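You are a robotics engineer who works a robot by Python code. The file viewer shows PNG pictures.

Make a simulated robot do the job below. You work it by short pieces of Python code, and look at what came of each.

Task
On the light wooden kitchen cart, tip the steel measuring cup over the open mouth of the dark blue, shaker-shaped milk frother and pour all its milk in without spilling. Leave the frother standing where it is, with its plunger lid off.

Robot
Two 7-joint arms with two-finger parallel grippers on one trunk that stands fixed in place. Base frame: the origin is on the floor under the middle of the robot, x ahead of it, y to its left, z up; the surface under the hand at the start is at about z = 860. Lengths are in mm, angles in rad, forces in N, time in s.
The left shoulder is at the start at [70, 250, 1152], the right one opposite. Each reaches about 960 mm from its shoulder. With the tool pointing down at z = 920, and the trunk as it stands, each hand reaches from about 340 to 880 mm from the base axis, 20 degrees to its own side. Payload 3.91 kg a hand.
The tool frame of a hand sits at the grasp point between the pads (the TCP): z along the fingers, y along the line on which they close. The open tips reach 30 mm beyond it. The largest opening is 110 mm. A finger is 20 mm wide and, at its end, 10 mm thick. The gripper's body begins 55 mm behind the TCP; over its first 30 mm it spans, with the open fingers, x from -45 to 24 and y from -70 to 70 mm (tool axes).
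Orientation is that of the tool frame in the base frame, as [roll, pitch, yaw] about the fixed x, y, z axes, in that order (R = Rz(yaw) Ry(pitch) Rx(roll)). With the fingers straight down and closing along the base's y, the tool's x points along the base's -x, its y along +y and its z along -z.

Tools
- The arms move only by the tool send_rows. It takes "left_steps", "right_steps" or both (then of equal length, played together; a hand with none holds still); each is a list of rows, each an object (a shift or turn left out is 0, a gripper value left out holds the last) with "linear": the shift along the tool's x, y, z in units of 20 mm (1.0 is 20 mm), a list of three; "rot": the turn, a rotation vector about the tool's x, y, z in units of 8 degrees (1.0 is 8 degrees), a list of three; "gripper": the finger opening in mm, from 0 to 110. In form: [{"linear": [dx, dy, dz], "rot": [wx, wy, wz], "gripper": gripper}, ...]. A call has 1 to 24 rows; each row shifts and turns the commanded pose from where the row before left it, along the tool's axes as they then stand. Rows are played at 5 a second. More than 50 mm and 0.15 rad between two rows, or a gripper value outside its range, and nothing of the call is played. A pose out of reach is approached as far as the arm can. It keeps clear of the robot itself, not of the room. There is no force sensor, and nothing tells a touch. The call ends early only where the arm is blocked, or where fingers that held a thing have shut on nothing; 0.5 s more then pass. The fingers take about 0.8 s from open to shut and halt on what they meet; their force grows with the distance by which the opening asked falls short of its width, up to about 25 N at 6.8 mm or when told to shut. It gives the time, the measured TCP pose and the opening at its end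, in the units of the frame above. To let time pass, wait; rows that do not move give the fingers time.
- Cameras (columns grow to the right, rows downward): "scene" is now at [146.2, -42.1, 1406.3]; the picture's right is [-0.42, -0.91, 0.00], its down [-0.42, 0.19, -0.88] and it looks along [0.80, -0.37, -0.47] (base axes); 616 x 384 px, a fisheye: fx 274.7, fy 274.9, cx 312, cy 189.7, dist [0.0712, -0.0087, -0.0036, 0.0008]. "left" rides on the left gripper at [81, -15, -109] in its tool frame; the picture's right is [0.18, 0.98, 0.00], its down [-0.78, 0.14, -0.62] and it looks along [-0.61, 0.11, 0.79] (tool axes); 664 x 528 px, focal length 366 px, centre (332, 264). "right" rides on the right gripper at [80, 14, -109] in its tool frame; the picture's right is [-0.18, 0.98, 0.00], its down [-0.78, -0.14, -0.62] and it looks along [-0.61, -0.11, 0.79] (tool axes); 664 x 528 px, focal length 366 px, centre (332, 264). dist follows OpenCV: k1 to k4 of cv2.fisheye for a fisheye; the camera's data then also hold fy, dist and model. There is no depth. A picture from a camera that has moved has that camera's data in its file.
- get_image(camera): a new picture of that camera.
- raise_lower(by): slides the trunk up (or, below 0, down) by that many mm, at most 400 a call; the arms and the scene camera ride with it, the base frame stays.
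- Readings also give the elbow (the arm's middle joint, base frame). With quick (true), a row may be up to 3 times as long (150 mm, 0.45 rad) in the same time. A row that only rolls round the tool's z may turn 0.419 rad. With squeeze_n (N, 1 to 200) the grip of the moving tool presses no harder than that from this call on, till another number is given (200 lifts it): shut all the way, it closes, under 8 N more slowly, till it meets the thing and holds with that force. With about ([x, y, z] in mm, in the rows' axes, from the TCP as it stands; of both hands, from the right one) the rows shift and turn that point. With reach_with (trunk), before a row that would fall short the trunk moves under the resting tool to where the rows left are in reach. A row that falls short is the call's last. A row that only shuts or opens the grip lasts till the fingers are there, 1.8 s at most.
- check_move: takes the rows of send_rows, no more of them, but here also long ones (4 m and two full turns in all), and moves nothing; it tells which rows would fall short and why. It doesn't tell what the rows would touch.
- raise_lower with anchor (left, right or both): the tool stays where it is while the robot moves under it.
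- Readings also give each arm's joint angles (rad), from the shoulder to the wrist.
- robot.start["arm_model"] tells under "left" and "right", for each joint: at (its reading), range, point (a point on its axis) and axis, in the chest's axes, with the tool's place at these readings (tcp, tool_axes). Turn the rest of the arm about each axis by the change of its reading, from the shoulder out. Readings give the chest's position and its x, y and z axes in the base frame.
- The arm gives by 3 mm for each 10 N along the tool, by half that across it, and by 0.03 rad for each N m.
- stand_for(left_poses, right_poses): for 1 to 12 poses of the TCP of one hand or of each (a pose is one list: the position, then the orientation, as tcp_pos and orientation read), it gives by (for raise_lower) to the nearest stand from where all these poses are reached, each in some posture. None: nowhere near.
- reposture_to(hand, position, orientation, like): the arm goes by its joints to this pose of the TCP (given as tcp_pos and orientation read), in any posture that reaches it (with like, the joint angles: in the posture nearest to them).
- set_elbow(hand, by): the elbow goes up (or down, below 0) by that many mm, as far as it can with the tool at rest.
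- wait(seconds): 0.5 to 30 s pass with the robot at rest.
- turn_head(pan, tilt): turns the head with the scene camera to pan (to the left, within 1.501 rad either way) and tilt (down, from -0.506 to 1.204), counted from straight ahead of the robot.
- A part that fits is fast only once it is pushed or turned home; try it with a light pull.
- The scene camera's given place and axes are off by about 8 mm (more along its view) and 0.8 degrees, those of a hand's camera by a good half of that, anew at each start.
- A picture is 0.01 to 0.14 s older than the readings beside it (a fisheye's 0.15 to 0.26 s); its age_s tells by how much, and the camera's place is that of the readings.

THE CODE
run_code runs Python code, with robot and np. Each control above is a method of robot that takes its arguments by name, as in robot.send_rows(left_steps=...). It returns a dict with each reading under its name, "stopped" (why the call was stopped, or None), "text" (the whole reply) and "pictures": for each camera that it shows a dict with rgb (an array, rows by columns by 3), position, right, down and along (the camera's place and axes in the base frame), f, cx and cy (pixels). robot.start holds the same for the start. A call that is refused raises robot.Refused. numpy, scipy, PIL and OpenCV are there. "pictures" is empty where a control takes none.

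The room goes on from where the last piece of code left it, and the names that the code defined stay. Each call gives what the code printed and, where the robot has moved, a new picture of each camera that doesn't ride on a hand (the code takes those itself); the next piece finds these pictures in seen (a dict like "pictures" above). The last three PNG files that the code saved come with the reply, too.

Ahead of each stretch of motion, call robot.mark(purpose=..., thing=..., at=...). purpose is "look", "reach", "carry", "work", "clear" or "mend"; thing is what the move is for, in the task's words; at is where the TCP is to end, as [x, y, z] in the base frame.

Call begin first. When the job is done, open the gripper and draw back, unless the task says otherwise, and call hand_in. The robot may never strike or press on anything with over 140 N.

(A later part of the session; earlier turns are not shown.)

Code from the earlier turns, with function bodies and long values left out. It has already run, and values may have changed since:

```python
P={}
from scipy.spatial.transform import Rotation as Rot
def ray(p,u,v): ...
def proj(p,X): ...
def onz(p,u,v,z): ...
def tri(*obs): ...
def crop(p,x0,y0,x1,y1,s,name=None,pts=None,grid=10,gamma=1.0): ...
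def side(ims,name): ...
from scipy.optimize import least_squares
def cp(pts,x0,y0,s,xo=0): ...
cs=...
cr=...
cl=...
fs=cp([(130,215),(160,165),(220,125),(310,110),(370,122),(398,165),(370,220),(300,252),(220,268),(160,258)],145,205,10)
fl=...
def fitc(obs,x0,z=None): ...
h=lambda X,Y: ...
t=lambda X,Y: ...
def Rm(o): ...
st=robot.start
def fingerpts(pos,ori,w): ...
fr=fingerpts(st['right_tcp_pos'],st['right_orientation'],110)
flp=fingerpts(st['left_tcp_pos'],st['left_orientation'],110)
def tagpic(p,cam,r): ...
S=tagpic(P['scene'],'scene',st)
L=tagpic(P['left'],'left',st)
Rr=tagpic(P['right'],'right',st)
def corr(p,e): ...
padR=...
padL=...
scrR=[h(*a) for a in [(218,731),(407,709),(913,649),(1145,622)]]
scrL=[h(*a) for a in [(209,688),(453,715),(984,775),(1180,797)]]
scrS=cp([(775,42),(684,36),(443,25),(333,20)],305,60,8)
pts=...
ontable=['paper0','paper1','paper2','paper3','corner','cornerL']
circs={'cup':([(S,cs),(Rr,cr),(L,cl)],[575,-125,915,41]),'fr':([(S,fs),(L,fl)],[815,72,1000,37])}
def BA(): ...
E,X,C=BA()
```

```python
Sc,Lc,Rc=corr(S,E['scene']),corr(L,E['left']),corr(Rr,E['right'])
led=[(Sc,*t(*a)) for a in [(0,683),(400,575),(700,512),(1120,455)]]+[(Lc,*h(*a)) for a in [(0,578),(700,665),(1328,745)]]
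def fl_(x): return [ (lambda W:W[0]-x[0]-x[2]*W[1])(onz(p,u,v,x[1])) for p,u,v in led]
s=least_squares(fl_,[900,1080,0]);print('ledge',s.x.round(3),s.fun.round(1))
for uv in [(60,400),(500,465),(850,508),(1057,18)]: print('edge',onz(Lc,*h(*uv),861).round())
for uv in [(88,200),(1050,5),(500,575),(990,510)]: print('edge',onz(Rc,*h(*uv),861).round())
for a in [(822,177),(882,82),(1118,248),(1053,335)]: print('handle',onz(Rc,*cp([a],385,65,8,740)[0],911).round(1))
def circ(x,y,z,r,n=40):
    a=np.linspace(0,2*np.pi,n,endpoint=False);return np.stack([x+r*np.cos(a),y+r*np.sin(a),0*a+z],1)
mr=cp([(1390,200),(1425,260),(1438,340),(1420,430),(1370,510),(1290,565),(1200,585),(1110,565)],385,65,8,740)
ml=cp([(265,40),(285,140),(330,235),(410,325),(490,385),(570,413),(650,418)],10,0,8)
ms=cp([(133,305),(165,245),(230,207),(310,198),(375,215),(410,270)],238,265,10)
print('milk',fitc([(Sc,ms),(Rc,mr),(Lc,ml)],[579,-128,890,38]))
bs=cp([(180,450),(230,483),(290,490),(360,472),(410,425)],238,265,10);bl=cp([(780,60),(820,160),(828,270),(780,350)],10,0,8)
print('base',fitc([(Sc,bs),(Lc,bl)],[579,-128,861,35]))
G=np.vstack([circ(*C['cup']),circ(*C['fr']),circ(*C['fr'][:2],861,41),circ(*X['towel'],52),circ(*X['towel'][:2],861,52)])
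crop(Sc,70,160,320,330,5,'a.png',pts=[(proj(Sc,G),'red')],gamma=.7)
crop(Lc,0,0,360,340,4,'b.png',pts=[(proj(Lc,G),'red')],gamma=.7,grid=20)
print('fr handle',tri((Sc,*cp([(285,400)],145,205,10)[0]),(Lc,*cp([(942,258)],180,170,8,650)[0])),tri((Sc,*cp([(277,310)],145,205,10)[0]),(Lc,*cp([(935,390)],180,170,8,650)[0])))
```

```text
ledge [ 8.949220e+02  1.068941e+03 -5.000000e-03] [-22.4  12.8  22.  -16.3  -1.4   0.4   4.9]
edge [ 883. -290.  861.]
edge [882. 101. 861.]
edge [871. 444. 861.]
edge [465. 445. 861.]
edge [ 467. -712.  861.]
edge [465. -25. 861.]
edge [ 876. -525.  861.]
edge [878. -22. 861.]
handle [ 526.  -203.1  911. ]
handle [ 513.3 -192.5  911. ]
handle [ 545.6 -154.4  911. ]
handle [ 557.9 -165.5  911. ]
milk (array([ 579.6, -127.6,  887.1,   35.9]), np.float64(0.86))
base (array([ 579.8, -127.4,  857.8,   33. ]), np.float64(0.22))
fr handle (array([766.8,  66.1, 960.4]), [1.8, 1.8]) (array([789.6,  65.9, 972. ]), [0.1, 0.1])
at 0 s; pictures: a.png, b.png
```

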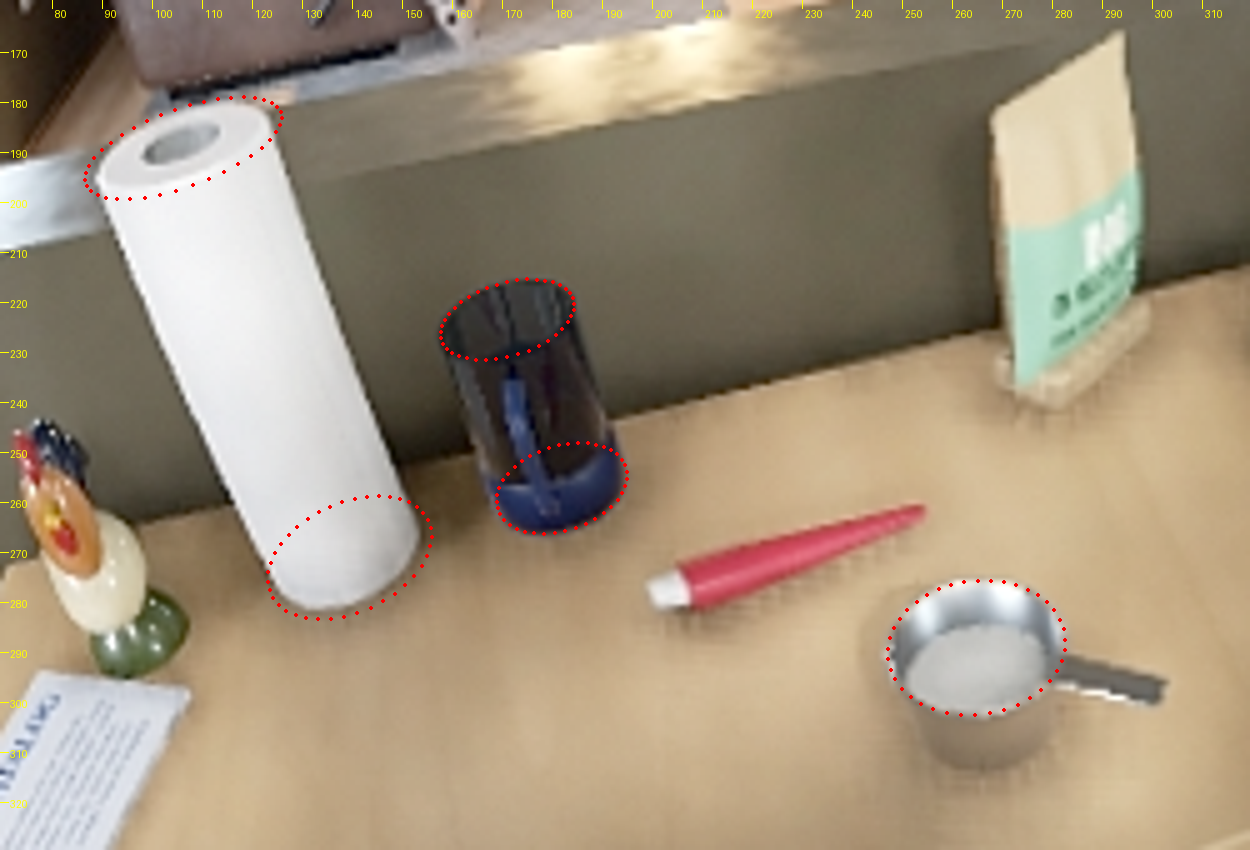

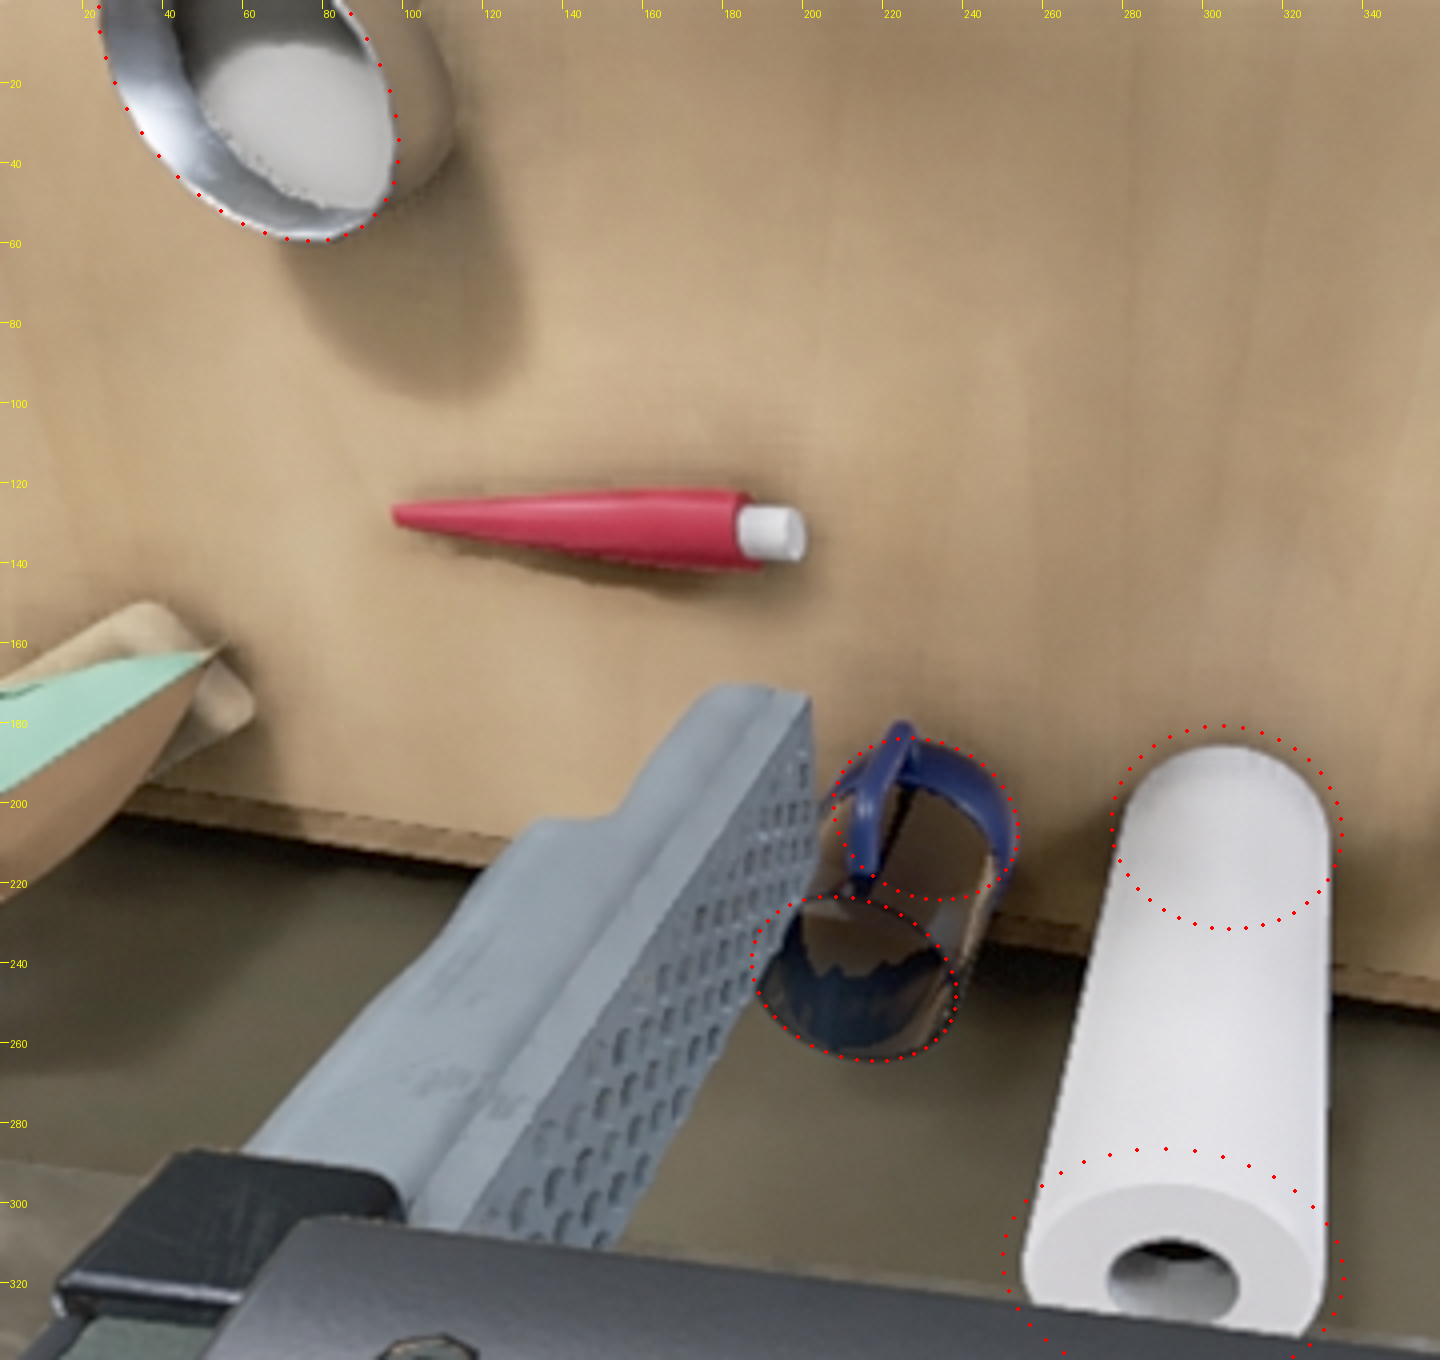

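```python
led=[(Sc,*a) for a in cp([(0,247),(90,233),(300,183),(600,125),(850,82)],70,160,5)]+[(Lc,*a) for a in cp([(1340,1262),(1435,1274)],0,0,4)]+[(Lc,*h(0,578))]
s=least_squares(fl_,[900,1080,0]);print('ledge',s.x.round(3),s.fun.round(1))
from scipy.spatial.transform import Slerp
def Rg(psi,th):
    p,t_=np.radians([psi,th])
    z=np.array([np.cos(p)*np.cos(t_),np.sin(p)*np.cos(t_),-np.sin(t_)]);x=np.array([np.cos(p)*np.sin(t_),np.sin(p)*np.sin(t_),np.cos(t_)])
    return np.stack([x,np.cross(z,x),z],1)
def mkrows(cur,poses,grip=None):
    p0,R0=cur;rows=[]
    for i,(p,R) in enumerate(poses):
        row={'linear':(R0.T@(p-p0)/20).tolist(),'rot':(np.degrees(Rot.from_matrix(R0.T@R).as_rotvec())/8).tolist()}
        if grip is not None: row['gripper']=float(grip[i] if np.ndim(grip) else grip)
        rows.append(row);p0,R0=p,R
    return rows
# cup frame: origin rim centre, x away from the handle, z up
TH=30;tc=np.array([-76.,0,3]);Rtc=Rg(0,TH);RC=41.6
def Rcup(psi,tilt): return Rot.from_euler('ZX',[psi,-tilt],degrees=True).as_matrix()
def tool_c(c,psi,tilt=0):
    R=Rcup(psi,tilt);return np.array(c,float)+R@tc,R@Rtc
def tool_lip(l,psi,tilt):
    return tool_c(np.array(l,float)-Rcup(psi,tilt)@[0,RC,0],psi,tilt)
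cup=C['cup'][:3];F=C['fr'][:3];PSI=49.3
g=tool_c(cup,PSI);pre=(g[0]-g[1][:,2]*60+[0,0,15],g[1])
cur=(np.array(st['right_tcp_pos']),Rm(st['right_orientation']))
way=[(np.array([470,-275,1200.]),Rg(130,72)),(np.array([470,-255,1050.]),Rg(75,45)),pre,g,tool_c(cup+[0,0,60],PSI),tool_c([720,-50,1040],20),tool_lip(F+[0,-40,45],3,0)]+[tool_lip(F+[0,-15,20],3,a) for a in (30,50,70,90,110)]
r=robot.check_move(right_steps=mkrows(cur,way));print(r['text'])
print(robot.stand_for(right_poses=[list(p)+list(Rot.from_matrix(R).as_euler('xyz')) for p,R in way])['text'])
for p,R in way: print(p.round(),(p+R@[80,14,-109]).round(),(p+R@[0,0,-190]).round())
```

```text
ledge [ 8.70899e+02  1.07261e+03 -2.40000e-02] [ 10.2   1.1   4.1  -3.7 -13.4  -6.9  -6.3  14.8]
right hand would fall short: row 7, 8, 9, 10, 11, 12 (row 7: joint 1, 2 at its end (1 is at the shoulder); short by 117.0 mm and 0.279 rad; another posture of the arm reaches the last pose; with reach_with the robot looks for a place from which the rows are in reach)
by: -200.0
[ 470. -275. 1200.] [ 453. -234. 1328.] [ 508. -320. 1381.]
[ 470. -255. 1050.] [ 478. -278. 1184.] [ 435. -385. 1184.]
[ 496. -225.  960.] [ 471. -276. 1084.] [ 389. -350. 1055.]
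[ 530. -186.  915.] [ 505. -236. 1039.] [ 422. -311. 1010.]
[ 530. -186.  975.] [ 505. -236. 1099.] [ 422. -311. 1070.]
[ 649.  -76. 1043.] [ 602. -108. 1167.] [ 494. -132. 1138.]
[ 756.  -20. 1034.] [ 703.  -37. 1158.] [ 592.  -28. 1129.]
[ 756.   12. 1029.] [ 699.   59. 1143.] [ 589.   51. 1112.]
[ 755.   22. 1040.] [ 696.  105. 1130.] [ 587.   86. 1101.]
[ 755.   35. 1046.] [ 694.  144. 1101.] [ 586.  116. 1078.]
[ 754.   50. 1047.] [ 693.  171. 1061.] [ 585.  136. 1047.]
[ 753.   64. 1044.] [ 692.  182. 1015.] [ 584.  144. 1011.]
at 0 s; pictures: scene
```

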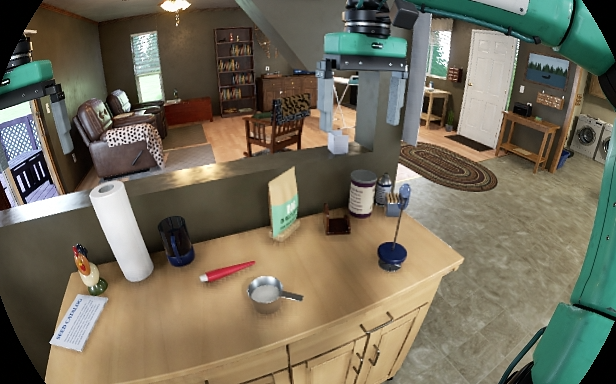

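```python
def avgpic(cam,n=6):
    a=[]
    for i in range(n):
        r=robot.get_image(camera=cam);a.append(r['pictures'][cam]['rgb'].astype(float))
    p=dict(r['pictures'][cam]);p['rgb']=np.mean(a,0).round().astype(np.uint8);return p,r
pa,r=avgpic('left');print(r.keys(),r['text'])
La=dict(Lc);La['rgb']=pa['rgb']
ps,r=avgpic('scene');Sa=dict(Sc);Sa['rgb']=ps['rgb']
crop(La,0,130,664,440,2,'a.png',gamma=.5,grid=20)
crop(Sa,0,120,420,290,4,'b.png',gamma=.6,grid=20)
AM=st['arm_model']['right'];lim=np.array(AM['range'])
CH=np.array(st['chest position']);CA=np.array(st['chest axes']).T
def FK(q,dz=0,full=False):
    R=np.eye(3);p=np.zeros(3);J=[]
    for i in range(7):
        a=np.array(AM['axis'][i]);a/=np.linalg.norm(a);c=np.array(AM['point'][i])
        J.append(CH+[0,0,dz]+CA@(R@c+p))
        Ri=Rot.from_rotvec(a*(q[i]-AM['at'][i])).as_matrix()
        p=p+R@(c-Ri@c);R=R@Ri
    P_=CH+[0,0,dz]+CA@(R@np.array(AM['tcp'])+p);R_=CA@R@np.array(AM['tool_axes']).T
    return (P_,R_,J) if full else (P_,R_)
def IK(pose,q0,dz=0,w=.02,qn=None):
    qn=q0 if qn is None else qn
    def f(q):
        p,R=FK(q,dz);return np.concatenate([(p-pose[0])/100,Rot.from_matrix(pose[1].T@R).as_rotvec()*3,w*(q-qn)])
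    s=least_squares(f,np.clip(q0,lim[:,0]+.03,lim[:,1]-.03),bounds=(lim[:,0]+.02,lim[:,1]-.02));return s.x,np.linalg.norm(s.fun[:6])
q0=np.array(st['right_joint angles']);print(FK(q0))
rng=np.random.default_rng(0)
for nm,ps_ in (('grasp',g),('pour0',way[6]),('pour110',way[-1])):
    print(nm);sol=[]
    for k in range(16):
        q,e=IK(ps_,rng.uniform(lim[:,0],lim[:,1]),w=.01)
        if e<.02: sol.append(q)
    for q in sorted(sol,key=lambda q:q[0]): print(q.round(2),FK(q,0,True)[2][3].round())
```

```text
dict_keys(['stopped', 'text', 'taken', 'pictures']) taken
(array([ 472.46017033, -278.71641493, 1331.68583243]), array([[-1.00001941e+00, -1.79322400e-04,  1.84847150e-03],
       [-1.79244732e-04,  9.99999960e-01, -3.14448903e-04],
       [-1.84841504e-03, -3.14216469e-04, -1.00001939e+00]]))
grasp
[-0.93  2.55  0.18  2.2   2.12  0.61  2.82] [ 348. -471. 1336.]
[ 0.14  0.46 -0.09  2.2  -2.14  1.24 -0.36] [ 140. -426.  799.]
[ 0.15  0.5  -0.12  2.2  -2.13  1.2  -0.34] [ 141. -440.  807.]
[ 0.3   0.89 -0.46  2.2  -2.08  0.83 -0.08] [ 162. -555.  911.]
[ 0.42  1.01 -0.65  2.2  -2.1   0.7   0.03] [ 176. -582.  956.]
[ 0.76  1.15 -1.07  2.2  -2.18  0.51  0.24] [ 200. -607. 1028.]
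pour0
[ 0.7  -0.38 -0.19  1.59  2.75  1.31  0.13] [324. -97. 882.]
[ 0.71 -0.36 -0.21  1.59 -0.37 -1.32 -2.98] [ 328. -106.  881.]
[ 0.94  0.09 -0.73  1.59  0.03 -1.42 -2.44] [ 401. -274.  927.]
[ 1.21  0.3  -1.15  1.59 -2.84  1.36  1.07] [ 436. -348. 1024.]
[ 1.72  0.34 -1.83  1.59 -2.52  1.12  1.56] [ 450. -363. 1203.]
[ 2.17  0.03 -2.5   1.59 -2.31  0.73  2.1 ] [ 410. -250. 1364.]
pour110
[ 0.72 -0.38 -0.6   1.18  1.71  1.15 -0.66] [325. -90. 888.]
[ 0.72 -0.38 -0.6   1.18  1.71  1.15 -0.66] [325. -90. 888.]
[ 0.72 -0.38 -0.6   1.18  1.71  1.15 -0.66] [325. -90. 888.]
[ 0.72 -0.38 -0.6   1.18  1.71  1.15 -0.66] [325. -90. 888.]
[ 0.72 -0.38 -0.6   1.18  1.71  1.15 -0.66] [325. -90. 888.]
[ 0.87 -0.23 -0.88  1.18  2.    1.36 -0.6 ] [ 372. -143.  912.]
[ 1.2  -0.08 -1.42  1.18  2.56  1.67 -0.34] [ 442. -198. 1012.]
[ 1.23 -0.08 -1.46  1.18  2.61  1.68 -0.31] [ 445. -199. 1022.]
[ 1.39 -0.08 -1.7   1.18 -0.27 -1.75  2.98] [ 460. -199. 1077.]
[ 1.66 -0.18 -2.13  1.18  0.24 -1.75 -2.98] [ 460. -163. 1178.]
[ 1.69 -0.2  -2.18  1.18 -2.84  1.74  0.2 ] [ 457. -155. 1189.]
at 0 s; pictures: a.png, b.png
```

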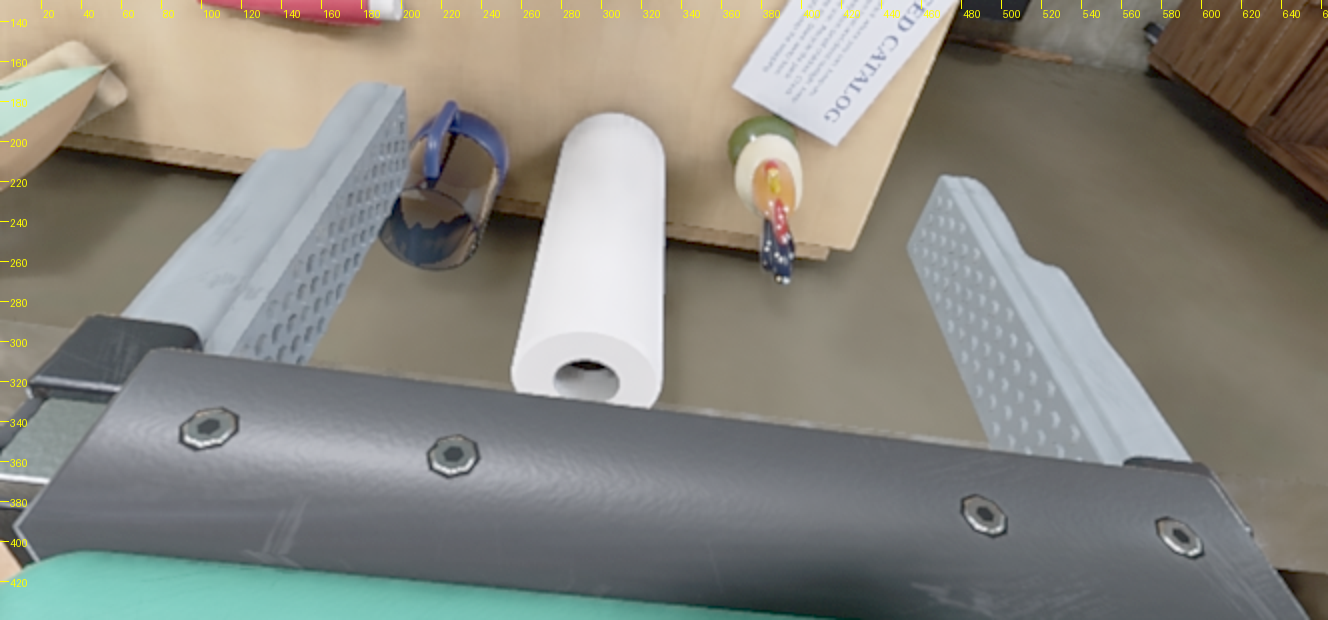

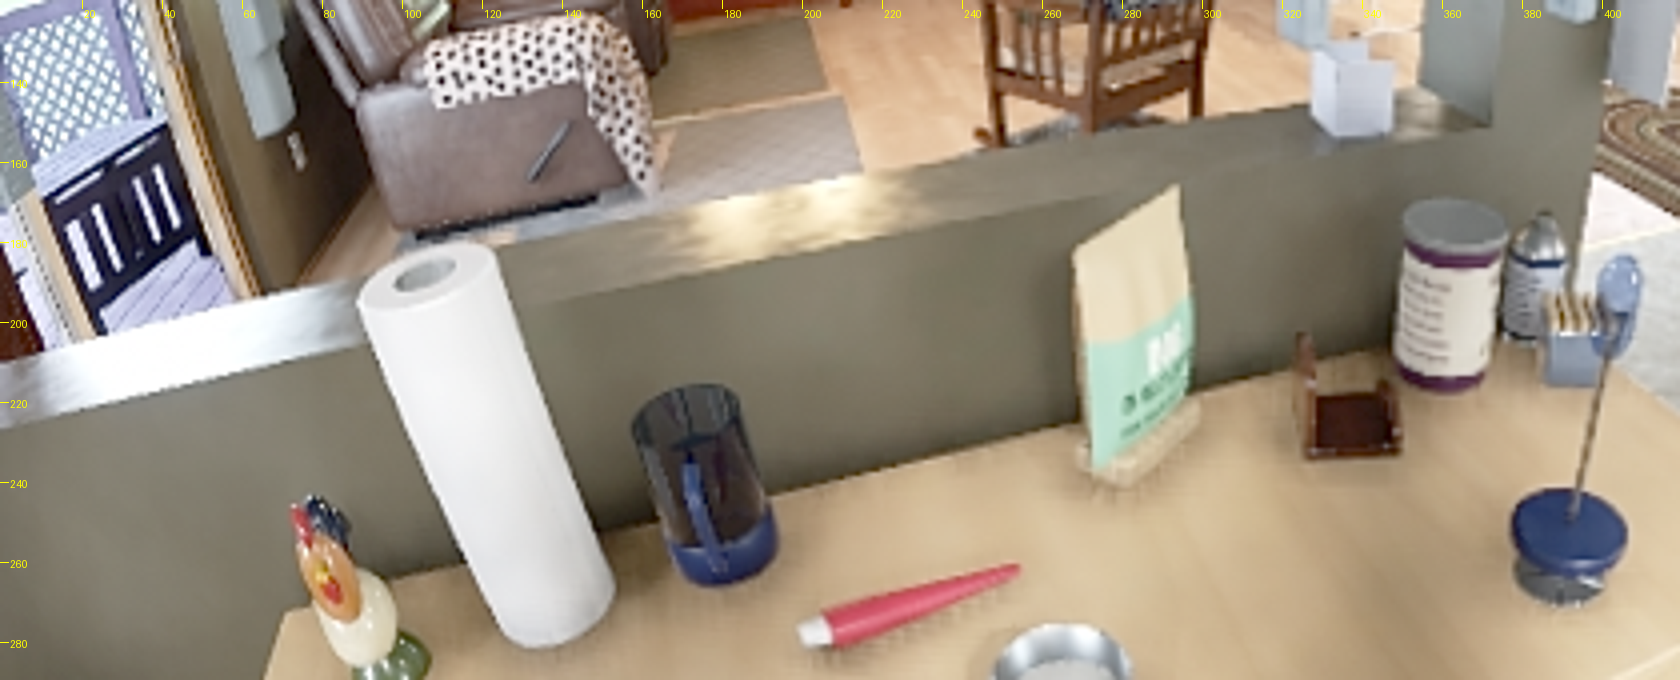

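```python
led=[(Sc,*a) for a in cp([(0,428),(150,395),(350,352),(560,300),(800,255),(1000,213),(1350,152),(1492,127)],0,120,4)]+[(Lc,*a) for a in cp([(0,321),(50,327),(480,378),(700,406),(980,437),(1325,477)],0,130,2)]
s=least_squares(fl_,[900,1080,0]);print('ledge',s.x.round(3),s.fun.round(1))
for a in cp([(1075,63),(1140,75)],0,130,2): print('floor',onz(Lc,*a,0).round())
def plan(th,flip,psis):
    Rt=Rg(0,th)@(np.diag([-1,-1,1]) if flip else np.eye(3))
    def tcx(c,psi,tilt=0):
        R=Rcup(psi,tilt);return np.array(c,float)+R@tc,R@Rt
    def tl(l,psi,tilt): return tcx(np.array(l,float)-Rcup(psi,tilt)@[0,RC,0],psi,tilt)
    return [tcx(cup,PSI),tcx(cup+[0,0,60],PSI),tcx([650,-90,1010],35),tcx([720,-50,1040],20),tl(F+[0,-40,45],psis[0],0)]+[tl(F+[0,-15,20],np.interp(a,[30,110],psis),a) for a in (30,50,70,90,110)]
for th,flip,qs in ((30,0,[.76,1.15,-1.07,2.2,-2.18,.51,.24]),(35,1,[.42,1.01,-.65,2.2,1.04,-.7,0])):
  for dz in (0,):
    for psis in ((3,3),(5,18)):
        print(th,flip,dz,psis);q=np.array(qs)
        for ps_ in plan(th,flip,psis):
            q,e=IK(ps_,q,dz);print('  ',q.round(2),round(e,3),FK(q,dz,True)[2][3].round())
```

```text
ledge [ 9.187610e+02  1.048079e+03 -9.000000e-03] [ 5.9 -1.  -6.9  3.3 -3.9  1.9 -1.2  1.6  0.   0.1  0.   2.3 -0.4 -1.7]
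floor [ 916. 1117.    0.]
floor [ 916. 1263.    0.]
30 0 0 (3, 3)
   [ 0.76  1.15 -1.07  2.2  -2.18  0.51  0.24] 0.0 [ 200. -607. 1028.]
   [ 0.87  1.17 -1.02  2.26 -2.05  0.61  0.25] 0.0 [ 207. -611. 1049.]
   [ 0.95  0.88 -0.97  2.2  -2.41  0.98  0.65] 0.0 [ 294. -546. 1004.]
   [ 1.07  0.58 -1.01  2.03 -2.65  1.29  0.87] 0.0 [ 377. -453.  995.]
   [ 1.21  0.3  -1.15  1.59 -2.84  1.36  1.07] 0.0 [ 436. -348. 1024.]
   [ 1.42  0.17 -1.48  1.46 -2.84  1.54  0.91] 0.0 [ 463. -297. 1096.]
   [ 1.52  0.09 -1.64  1.38 -2.84  1.63  0.73] 0.0 [ 470. -264. 1131.]
   [ 1.6  -0.01 -1.81  1.31 -2.84  1.7   0.56] 0.0 [ 470. -227. 1158.]
   [ 1.66 -0.1  -1.99  1.23 -2.84  1.73  0.38] 0.0 [ 465. -190. 1177.]
   [ 1.69 -0.2  -2.18  1.18 -2.84  1.74  0.2 ] 0.0 [ 457. -155. 1189.]
30 0 0 (5, 18)
   [ 0.76  1.15 -1.07  2.2  -2.18  0.51  0.24] 0.0 [ 200. -607. 1028.]
   [ 0.87  1.17 -1.02  2.26 -2.05  0.61  0.25] 0.0 [ 207. -611. 1049.]
   [ 0.95  0.88 -0.97  2.2  -2.41  0.98  0.65] 0.0 [ 294. -546. 1004.]
   [ 1.07  0.58 -1.01  2.03 -2.65  1.29  0.87] 0.0 [ 377. -453.  995.]
   [ 1.18  0.3  -1.1   1.6  -2.84  1.33  1.01] 0.0 [ 432. -350. 1014.]
   [ 1.42  0.19 -1.47  1.48 -2.84  1.5   0.89] 0.0 [ 462. -305. 1094.]
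   [ 1.53  0.14 -1.65  1.44 -2.84  1.55  0.72] 0.0 [ 468. -286. 1135.]
   [ 1.65  0.08 -1.87  1.42 -2.84  1.56  0.58] 0.0 [ 469. -261. 1177.]
   [ 1.76 -0.01 -2.11  1.41 -2.84  1.56  0.49] 0.0 [ 465. -227. 1216.]
   [ 1.85 -0.13 -2.37  1.41 -2.84  1.56  0.44] 0.0 [ 453. -183. 1249.]
35 1 0 (3, 3)
   [ 0.48  1.   -0.66  2.2   1.05 -0.82  0.05] 0.0 [ 188. -578.  957.]
   [ 0.59  1.01 -0.62  2.25  1.14 -0.93  0.11] 0.0 [ 207. -581.  975.]
   [ 0.78  0.72 -0.69  2.18  0.79 -1.23  0.45] 0.0 [ 298. -503.  942.]
   [ 0.94  0.45 -0.79  2.01  0.5  -1.46  0.67] 0.0 [ 374. -410.  947.]
   [ 1.07  0.18 -0.89  1.56  0.23 -1.46  0.84] 0.0 [ 424. -307.  975.]
   [ 1.21  0.08 -1.14  1.42  0.09 -1.64  0.64] 0.0 [ 447. -264. 1019.]
   [ 1.3   0.03 -1.3   1.33  0.02 -1.73  0.47] 0.0 [ 457. -241. 1049.]
   [ 1.37 -0.03 -1.46  1.24 -0.04 -1.79  0.29] 0.0 [ 461. -216. 1073.]
   [ 1.41 -0.09 -1.63  1.16 -0.1  -1.82  0.11] 0.0 [ 461. -194. 1089.]
   [ 1.45 -0.14 -1.81  1.1  -0.16 -1.82 -0.08] 0.0 [ 460. -176. 1098.]
35 1 0 (5, 18)
   [ 0.48  1.   -0.66  2.2   1.05 -0.82  0.05] 0.0 [ 188. -578.  957.]
   [ 0.59  1.01 -0.62  2.25  1.14 -0.93  0.11] 0.0 [ 207. -581.  975.]
   [ 0.78  0.72 -0.69  2.18  0.79 -1.23  0.45] 0.0 [ 298. -503.  942.]
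   [ 0.94  0.45 -0.79  2.01  0.5  -1.46  0.67] 0.0 [ 374. -410.  947.]
   [ 1.07  0.2  -0.88  1.57  0.26 -1.43  0.81] 0.0 [ 423. -312.  974.]
   [ 1.21  0.1  -1.14  1.43  0.1  -1.61  0.62] 0.0 [ 446. -271. 1018.]
   [ 1.29  0.08 -1.29  1.39  0.04 -1.66  0.43] 0.0 [ 456. -263. 1046.]
   [ 1.36  0.07 -1.46  1.37 -0.04 -1.67  0.26] 0.0 [ 462. -255. 1069.]
   [ 1.41  0.05 -1.63  1.36 -0.13 -1.67  0.1 ] 0.0 [ 465. -251. 1087.]
   [ 1.46  0.05 -1.81  1.36 -0.24 -1.65 -0.04] 0.0 [ 467. -249. 1104.]
at 0 s; pictures: none, as the robot has not moved
```

```python
TH=30;Rtc=Rg(0,TH)@np.diag([-1,-1,1])
g=tool_c(cup,PSI);pre=(g[0]-g[1][:,2]*70+[0,0,25],g[1])
for seed in ([.42,1.01,-.65,2.2,1.04,-.7,0],[.7,1.25,-.9,2.2,1.0,-.6,0.2],[.9,1.4,-1.1,2.2,1.0,-.5,0.2]):
    qp,e=IK(pre,np.array(seed));print(pre[0].round(),qp.round(2),e)
    for s_ in np.linspace(0,1,9):
        p,R,J=FK(q0+(qp-q0)*s_,0,True)
        print('  tcp',p.round(),'z',R[:,2].round(2),'cam',(p+R@[80,14,-109]).round(),'wrist',J[5].round(),'elbow',J[3].round())
```

```text
[ 490. -232.  975.] [ 0.39  1.28 -0.54  2.33  1.25 -0.62  0.03] 0.00012147933015607867
  tcp [ 472. -279. 1332.] z [ 0. -0. -1.] cam [ 392. -265. 1441.] wrist [ 472. -279. 1522.] elbow [ 173. -488. 1456.]
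  tcp [ 473. -280. 1308.] z [ 0.05  0.42 -0.91] cam [ 400. -283. 1423.] wrist [ 463. -360. 1480.] elbow [ 142. -535. 1423.]
  tcp [ 483. -283. 1303.] z [ 0.17  0.75 -0.64] cam [ 425. -313. 1422.] wrist [ 451. -425. 1425.] elbow [ 115. -575. 1381.]
  tcp [ 504. -300. 1302.] z [ 0.35  0.89 -0.3 ] cam [ 462. -370. 1411.] wrist [ 438. -469. 1359.] elbow [  95. -607. 1330.]
  tcp [ 531. -331. 1285.] z [ 0.55  0.83 -0.01] cam [ 501. -441. 1359.] wrist [ 426. -489. 1287.] elbow [  83. -631. 1274.]
  tcp [ 556. -358. 1234.] z [0.74 0.67 0.09] cam [ 524. -488. 1256.] wrist [ 416. -485. 1217.] elbow [  82. -645. 1214.]
  tcp [ 567. -356. 1150.] z [ 0.84  0.54 -0.02] cam [ 516. -480. 1126.] wrist [ 407. -458. 1154.] elbow [  89. -649. 1153.]
  tcp [ 549. -311. 1055.] z [ 0.8   0.54 -0.26] cam [ 470. -414. 1016.] wrist [ 397. -414. 1104.] elbow [ 107. -644. 1095.]
  tcp [ 490. -232.  975.] z [ 0.56  0.66 -0.5 ] cam [ 392. -325.  960.] wrist [ 383. -357. 1070.] elbow [ 133. -629. 1042.]
[ 490. -232.  975.] [ 0.69  1.36 -0.9   2.33  1.23 -0.5   0.11] 0.00015592966937236148
  tcp [ 472. -279. 1332.] z [ 0. -0. -1.] cam [ 392. -265. 1441.] wrist [ 472. -279. 1522.] elbow [ 173. -488. 1456.]
  tcp [ 469. -290. 1310.] z [ 0.06  0.4  -0.92] cam [ 397. -288. 1426.] wrist [ 458. -365. 1484.] elbow [ 132. -532. 1429.]
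  tcp [ 476. -300. 1303.] z [ 0.19  0.72 -0.67] cam [ 419. -324. 1424.] wrist [ 441. -436. 1431.] elbow [  98. -571. 1389.]
  tcp [ 493. -320. 1298.] z [ 0.36  0.87 -0.35] cam [ 455. -385. 1412.] wrist [ 425. -485. 1364.] elbow [  74. -602. 1341.]
  tcp [ 518. -349. 1278.] z [ 0.55  0.83 -0.06] cam [ 491. -456. 1357.] wrist [ 413. -506. 1290.] elbow [  62. -626. 1287.]
  tcp [ 543. -369. 1228.] z [0.72 0.69 0.05] cam [ 515. -500. 1253.] wrist [ 405. -500. 1218.] elbow [  63. -642. 1231.]
  tcp [ 557. -361. 1149.] z [ 0.82  0.57 -0.03] cam [ 510. -486. 1124.] wrist [ 401. -469. 1154.] elbow [  78. -649. 1176.]
  tcp [ 544. -311. 1056.] z [ 0.79  0.56 -0.25] cam [ 468. -416. 1015.] wrist [ 395. -418. 1104.] elbow [ 104. -647. 1127.]
  tcp [ 490. -232.  975.] z [ 0.56  0.66 -0.5 ] cam [ 392. -325.  960.] wrist [ 383. -357. 1070.] elbow [ 142. -638. 1085.]
[ 490. -232.  975.] [ 0.9   1.39 -1.12  2.33  1.21 -0.45  0.15] 0.00013197043810969438
  tcp [ 472. -279. 1332.] z [ 0. -0. -1.] cam [ 392. -265. 1441.] wrist [ 472. -279. 1522.] elbow [ 173. -488. 1456.]
  tcp [ 467. -297. 1312.] z [ 0.07  0.39 -0.92] cam [ 395. -293. 1428.] wrist [ 454. -371. 1487.] elbow [ 125. -532. 1430.]
  tcp [ 472. -313. 1304.] z [ 0.2   0.7  -0.68] cam [ 415. -333. 1426.] wrist [ 433. -446. 1434.] elbow [  86. -570. 1392.]
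  tcp [ 487. -336. 1298.] z [ 0.38  0.85 -0.36] cam [ 448. -398. 1412.] wrist [ 414. -498. 1366.] elbow [  59. -601. 1343.]
  tcp [ 510. -364. 1276.] z [ 0.57  0.82 -0.07] cam [ 483. -471. 1355.] wrist [ 402. -519. 1290.] elbow [  47. -625. 1288.]
  tcp [ 536. -381. 1225.] z [0.73 0.68 0.05] cam [ 507. -512. 1249.] wrist [ 397. -511. 1216.] elbow [  51. -641. 1232.]
  tcp [ 552. -367. 1147.] z [ 0.82  0.57 -0.02] cam [ 505. -492. 1120.] wrist [ 396. -475. 1151.] elbow [  70. -649. 1180.]
  tcp [ 542. -312. 1056.] z [ 0.78  0.57 -0.24] cam [ 466. -416. 1014.] wrist [ 393. -421. 1102.] elbow [ 102. -648. 1136.]
  tcp [ 490. -232.  975.] z [ 0.56  0.66 -0.5 ] cam [ 392. -325.  960.] wrist [ 383. -357. 1070.] elbow [ 145. -639. 1103.]
at 0 s; pictures: none, as the robot has not moved
```

```python
print('plunger top',tri((Sc,*t(1218,552)),(Rc,*h(300,455))))
PL=np.array([[562,-485,z] for z in np.arange(861,1125,10)])
HP=np.array([[x,y,z] for x in(-45,24) for y in(-70,0,70) for z in(-55,-85,-110)]+[[x,y,30] for x in(-10,10) for y in(-65,65)])
def clear(qa,qb):
    m=1e9;zmin=1e9;dev=0
    A=FK(qa)[0];B=FK(qb)[0];u=(B-A)/np.linalg.norm(B-A)
    for s_ in np.linspace(0,1,25):
        p,R,J=FK(qa+(qb-qa)*s_,0,True)
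        Q=np.vstack([p+HP@R.T,p+R@[88,15,-120],np.linspace(J[3],J[5],8)]);rad=np.r_[np.zeros(len(HP)),35,np.ones(8)*60]
        d=np.linalg.norm(Q[:,None]-PL[None],axis=2).min(1)-rad-20
        m=min(m,d.min());zmin=min(zmin,(Q[:,2]-rad).min());dev=max(dev,np.linalg.norm(np.cross(p-A,u)))
    return round(m),round(zmin),round(dev)
FLP=np.diag([-1,-1,1])
for pos,ps,th in [((490,-232,975),49,30),((470,-255,990),49,30),((450,-260,1000),45,30),((470,-240,1000),40,45),((460,-230,1000),35,45),((460,-230,1020),30,45),((450,-230,1020),30,50),((460,-240,1000),30,40),((460,-240,1020),25,55),((470,-245,990),40,55)]:
    qp,e=IK((np.array(pos,float),Rg(ps,th)@FLP),np.array([.42,1.01,-.65,2.2,1.04,-.7,0]));print(pos,ps,th,qp.round(2),round(e,3),clear(q0,qp))
def fullway():
    return [pre,g,tool_c(cup+[0,0,60],PSI),tool_c([650,-90,1010],38),tool_c([720,-50,1040],25),tool_lip(F+[0,-40,45],15,0)]+[tool_lip(F+[0,-15,20],np.interp(a,[30,110],[15,25]),a) for a in (30,50,70,90,110)]
r=robot.check_move(right_steps=mkrows(cur,fullway()));print(r['text'])
```

```text
plunger top (array([ 568.1, -489.3, 1116.7]), [0.5, 0.5])
(490, -232, 975) 49 30 [ 0.38  1.28 -0.54  2.33  1.24 -0.62  0.05] 0.0 (-3, 924, 132)
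(470, -255, 990) 49 30 [ 0.39  1.46 -0.57  2.37  1.37 -0.47  0.01] 0.0 (11, 939, 107)
(450, -260, 1000) 45 30 [ 0.43  1.57 -0.64  2.45  1.16 -0.4   0.28] 0.0 (29, 949, 78)
(470, -240, 1000) 40 45 [ 0.58  1.22 -0.54  2.43  1.18 -1.09  0.36] 0.0 (30, 972, 144)
(460, -230, 1000) 35 45 [ 0.58  1.17 -0.53  2.49  1.06 -1.18  0.51] 0.0 (38, 964, 138)
(460, -230, 1020) 30 45 [ 0.65  1.12 -0.52  2.49  1.05 -1.31  0.6 ] 0.058 (45, 957, 142)
(450, -230, 1020) 30 50 [ 0.73  1.11 -0.56  2.49  1.12 -1.41  0.62] 0.058 (51, 963, 150)
(460, -240, 1000) 30 40 [ 0.43  1.18 -0.42  2.49  0.95 -1.12  0.56] 0.101 (36, 953, 127)
(460, -240, 1020) 25 55 [ 0.81  1.08 -0.61  2.46  1.14 -1.53  0.7 ] 0.0 (51, 966, 168)
(470, -245, 990) 40 55 [ 0.71  1.15 -0.61  2.38  1.24 -1.31  0.34] 0.0 (31, 960, 177)
right hand would fall short: row 2, 3, 6, 7, 8, 9, 10, 11 (row 2: joint 1, 5 at its end (1 is at the shoulder); short by 42.0 mm and 0.0 rad; another posture of the arm reaches the last pose; with reach_with the robot looks for a place from which the rows are in reach)
at 0 s; pictures: scene
```

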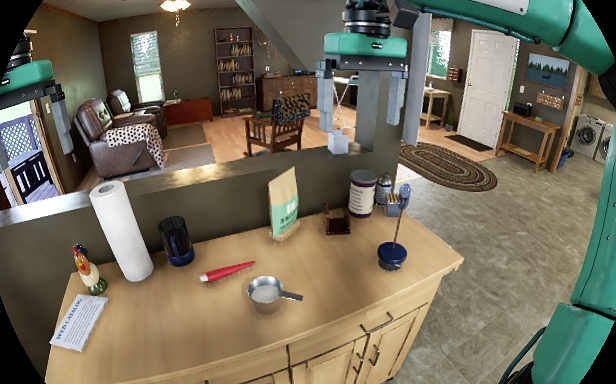

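```python
A0=(np.array([463,-232,1003.]),Rg(35,48)@FLP)
qp,e=IK(A0,np.array([.6,1.1,-.65,2.3,1.04,-1.1,0.4]));print(qp.round(2),e,clear(q0,qp))
assert e<.01 and clear(q0,qp)[0]>35
robot.mark(purpose='reach',thing='steel measuring cup',at=g[0].round().tolist())
r=robot.reposture_to(hand='right',position=A0[0].tolist(),orientation=Rot.from_matrix(A0[1]).as_euler('xyz').tolist(),like=qp.tolist());print(r['text'])
last=r
def curpose(): return np.array(last['right_tcp_pos'],float),Rm(last['right_orientation'])
def shot(cam,n=3):
    p,_=avgpic(cam,n);return tagpic(p,cam,last)
R1=shot('right');R1c=corr(R1,E['right'])
HND=np.array([[526,-203.1,911],[513.3,-192.5,911],[545.6,-154.4,911],[557.9,-165.5,911]])
crop(R1c,0,0,664,400,2,'a.png',pts=[(proj(R1c,np.vstack([circ(*C['cup']),circ(*C['fr']),HND])),'red')],grid=20)
```

```text
[ 0.67  1.17 -0.6   2.47  1.11 -1.24  0.51] 5.6739151716577425e-05 (38, 972, 148)
time: 4.8
left_tcp_pos: [556.6, 204.8, 1338.7]
left_orientation: [-3.14, 0.0, -3.141]
left_gripper_width: 110.0
left_joint angles: [2.241, 0.595, -1.576, 1.398, -1.054, 2.012, -2.22]
left_elbow: [338.1, 454.6, 1362.5]
right_tcp_pos: [463.8, -231.5, 1002.9]
right_orientation: [3.136, 0.735, -2.536]
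right_gripper_width: 109.7
right_joint angles: [0.674, 1.171, -0.588, 2.477, 1.114, -1.243, 0.522]
right_elbow: [188.1, -614.1, 1033.2]
trunk travel left (down, up): [-587.0, 353.0]
chest position: [4.9, 0.3, 1150.7]
chest axes: [[1.0, 0.0, -0.0032], [0.0, 1.0, 0.0006], [0.0032, -0.0006, 1.0]]
head pan, tilt: [-0.428, 0.482]
at 5 s; pictures: scene, a.png
```

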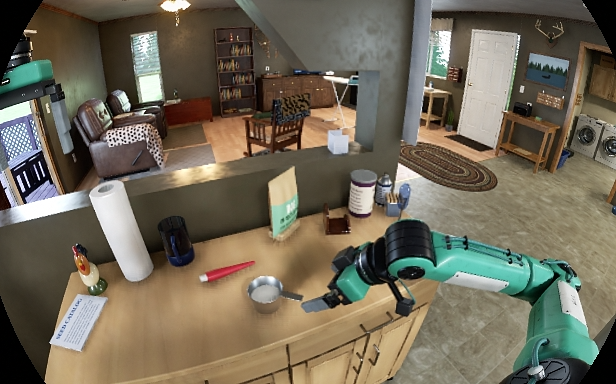

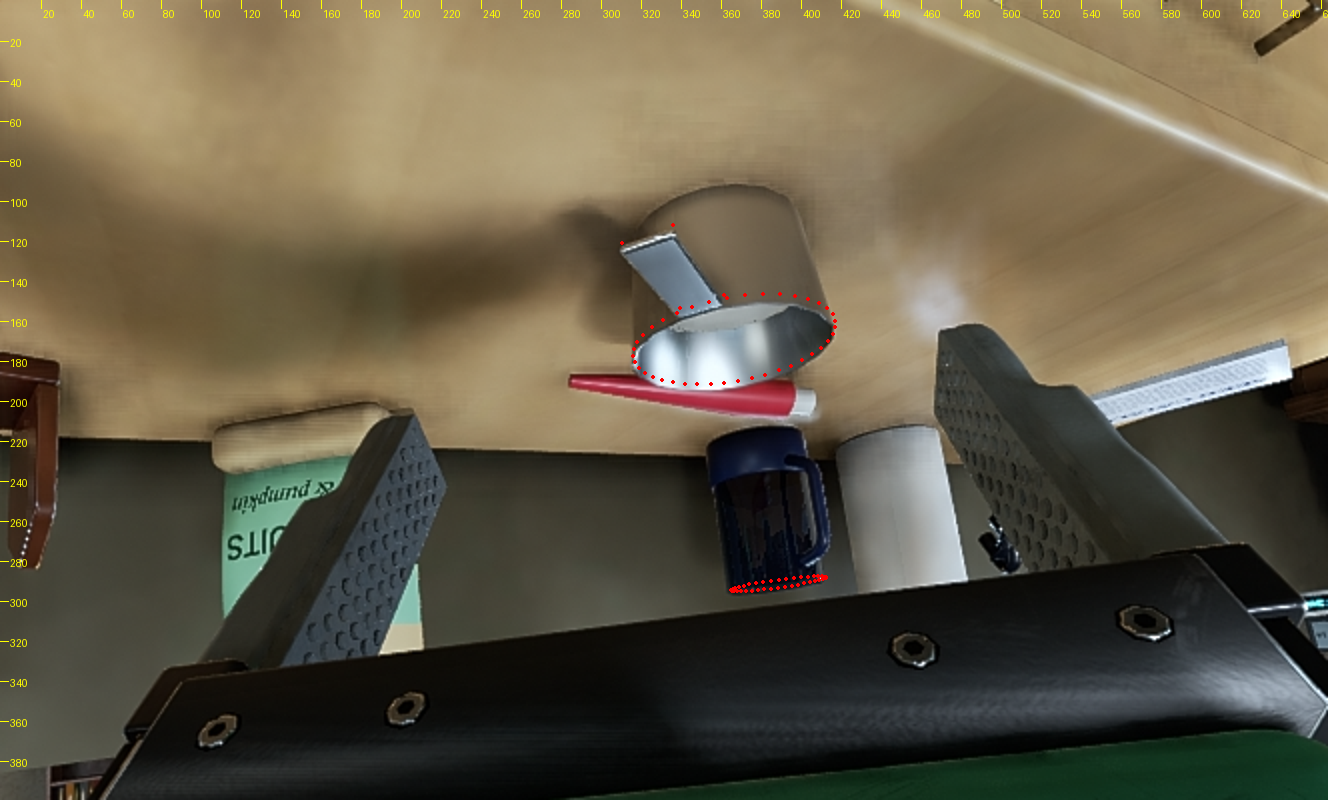

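```python
crop(R1,275,85,425,215,8,'a.png')
crop(R1,340,205,430,305,8,'b.png',gamma=.5)
print(robot.check_move(right_steps=mkrows(curpose(),fullway()))['text'])
```

```text
every row is in reach
at 5 s; pictures: scene, a.png, b.png
```

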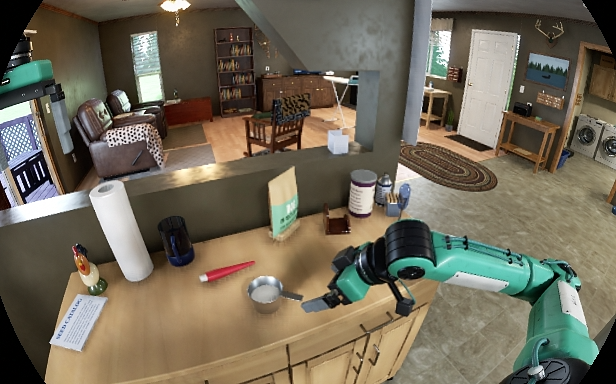

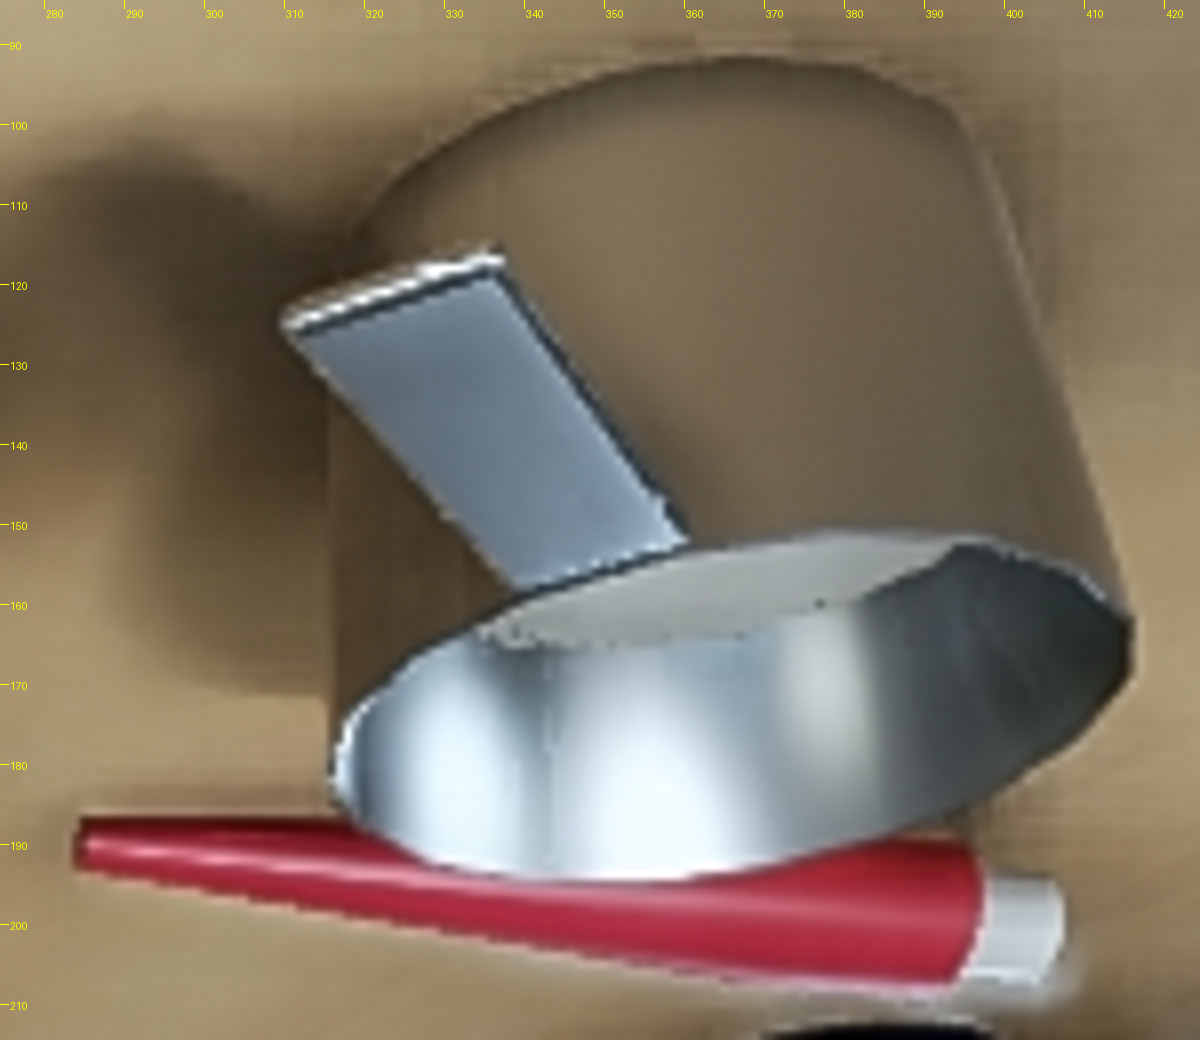

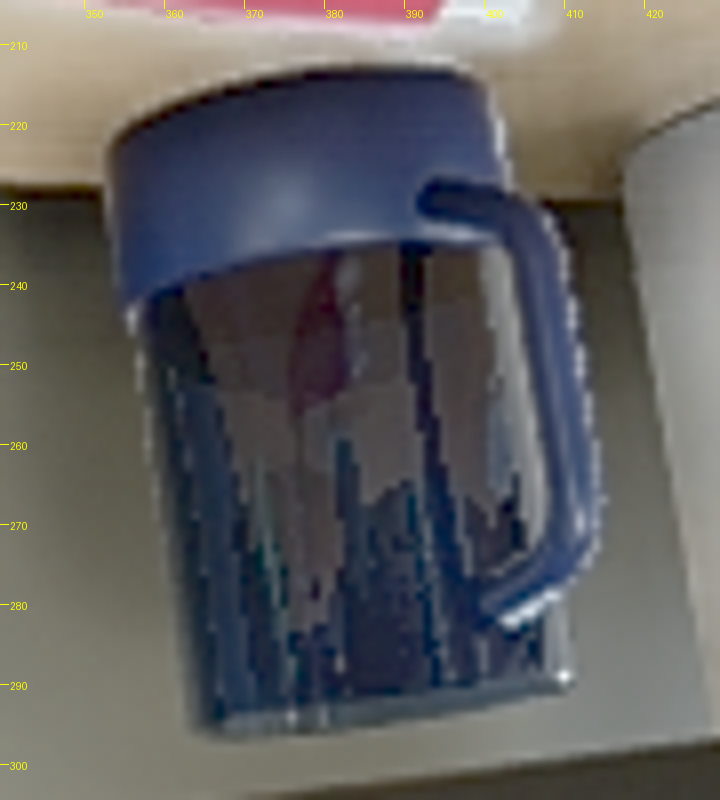

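```python
c1=lambda a:cp(a,275,85,8)
pts['h1'].append((R1,*c1([(286,333)])[0]));pts['h2'].append((R1,*c1([(503,266)])[0]))
pts['h3']=[(Rr,*cp([(1118,248)],385,65,8,740)[0]),(R1,*c1([(692,540)])[0])]
pts['h4']=[(Rr,*cp([(1053,335)],385,65,8,740)[0]),(R1,*c1([(513,594)])[0])]
pts['redtip'].append((R1,*c1([(77,843)])[0]))
circs['cup'][0].append((R1,c1([(332,775),(350,715),(430,650),(760,542),(870,529),(990,537),(1080,570),(1135,635),(1100,720),(1000,790),(880,840),(740,873),(590,882),(450,868),(360,828)])))
circs['fr'][0].append((R1,cp([(197,728),(573,685)],340,205,8)))
circs['base']=([(S,bs),(L,bl),(R1,c1([(365,215),(440,145),(560,90),(680,60),(800,57),(900,82)]))],[579,-128,861,33])
E,X,C=BA()
R1c=corr(R1,E['right'])
crop(R1c,270,80,430,310,5,'a.png',gamma=.6,pts=[(proj(R1c,np.vstack([circ(*C['cup']),circ(*C['base']),circ(*C['fr']),circ(*C['fr'][:2],862,41)]+[X[k] for k in ('h1','h2','h3','h4')])),'red')])
he=(X['h1']+X['h2'])/2;hr=(X['h3']+X['h4'])/2;cup=C['cup'][:3]
for a,b in ((he,cup),(he,hr)): print(np.degrees(np.arctan2(*(b-a)[1::-1])),np.linalg.norm(b-a))
```

```text
rms 0.51 max 2.2 [  9.8  56.1  29.9 864.   24.1 -65.  -45.7 -25.1  25.   45.7]
scene [ 1.86 -1.47  0.91 -0.61  0.48 -0.21]
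left [-0.81 -1.28  2.97 -0.49 -0.5  -0.15]
right [-3.05  6.6  -0.78 -0.21  0.59 -0.24]
h1 [ 526.4 -203.3  914.3] [1.2 0.9 1. ]
h2 [ 513.3 -192.   914.8] [1.2 0.9 1. ]
redtip [ 726.9 -140.9  868.8] [1.5 1.2 1.2]
redcap [702.4  19.3 880.6] [1.6 1.3 2.5]
towel [ 810.   198.3 1136.3] [4.1 1.2 3.4]
lid [ 561.5 -483.7  926.1] [2.5 3.  5.4]
corner [ 466.5 -710.7  864.1] [1.9 3.3 2.9]
cornerL [872.8 445.  863.9] [3.4 2.5 3. ]
paper0 [763.4 391.1 864.3] [2.6 2.1 3. ]
paper1 [726.4 287.8 864.2] [2.3 1.6 2.9]
paper2 [566.6 346.9 863.7] [1.6 1.6 2.8]
paper3 [605.5 450.  864.1] [1.8 2.1 2.9]
h3 [ 545.7 -154.9  915.1] [1.3 1.1 1.1]
h4 [ 557.9 -166.5  915.6] [1.5 1.2 1.1]
cup [ 579.4 -128.9  915.5   41.5] [0.8 0.8 0.5 0.2]
fr [828.2  64.5 990.8  38.4] [1.3 1.2 1.1 0.4]
base [ 580.  -128.9  862.    34. ] [1.2 1.  1.8 1.2]
49.10519475766364 90.9752745641894
49.173627974155444 48.866014098666845
at 5 s; pictures: a.png
```

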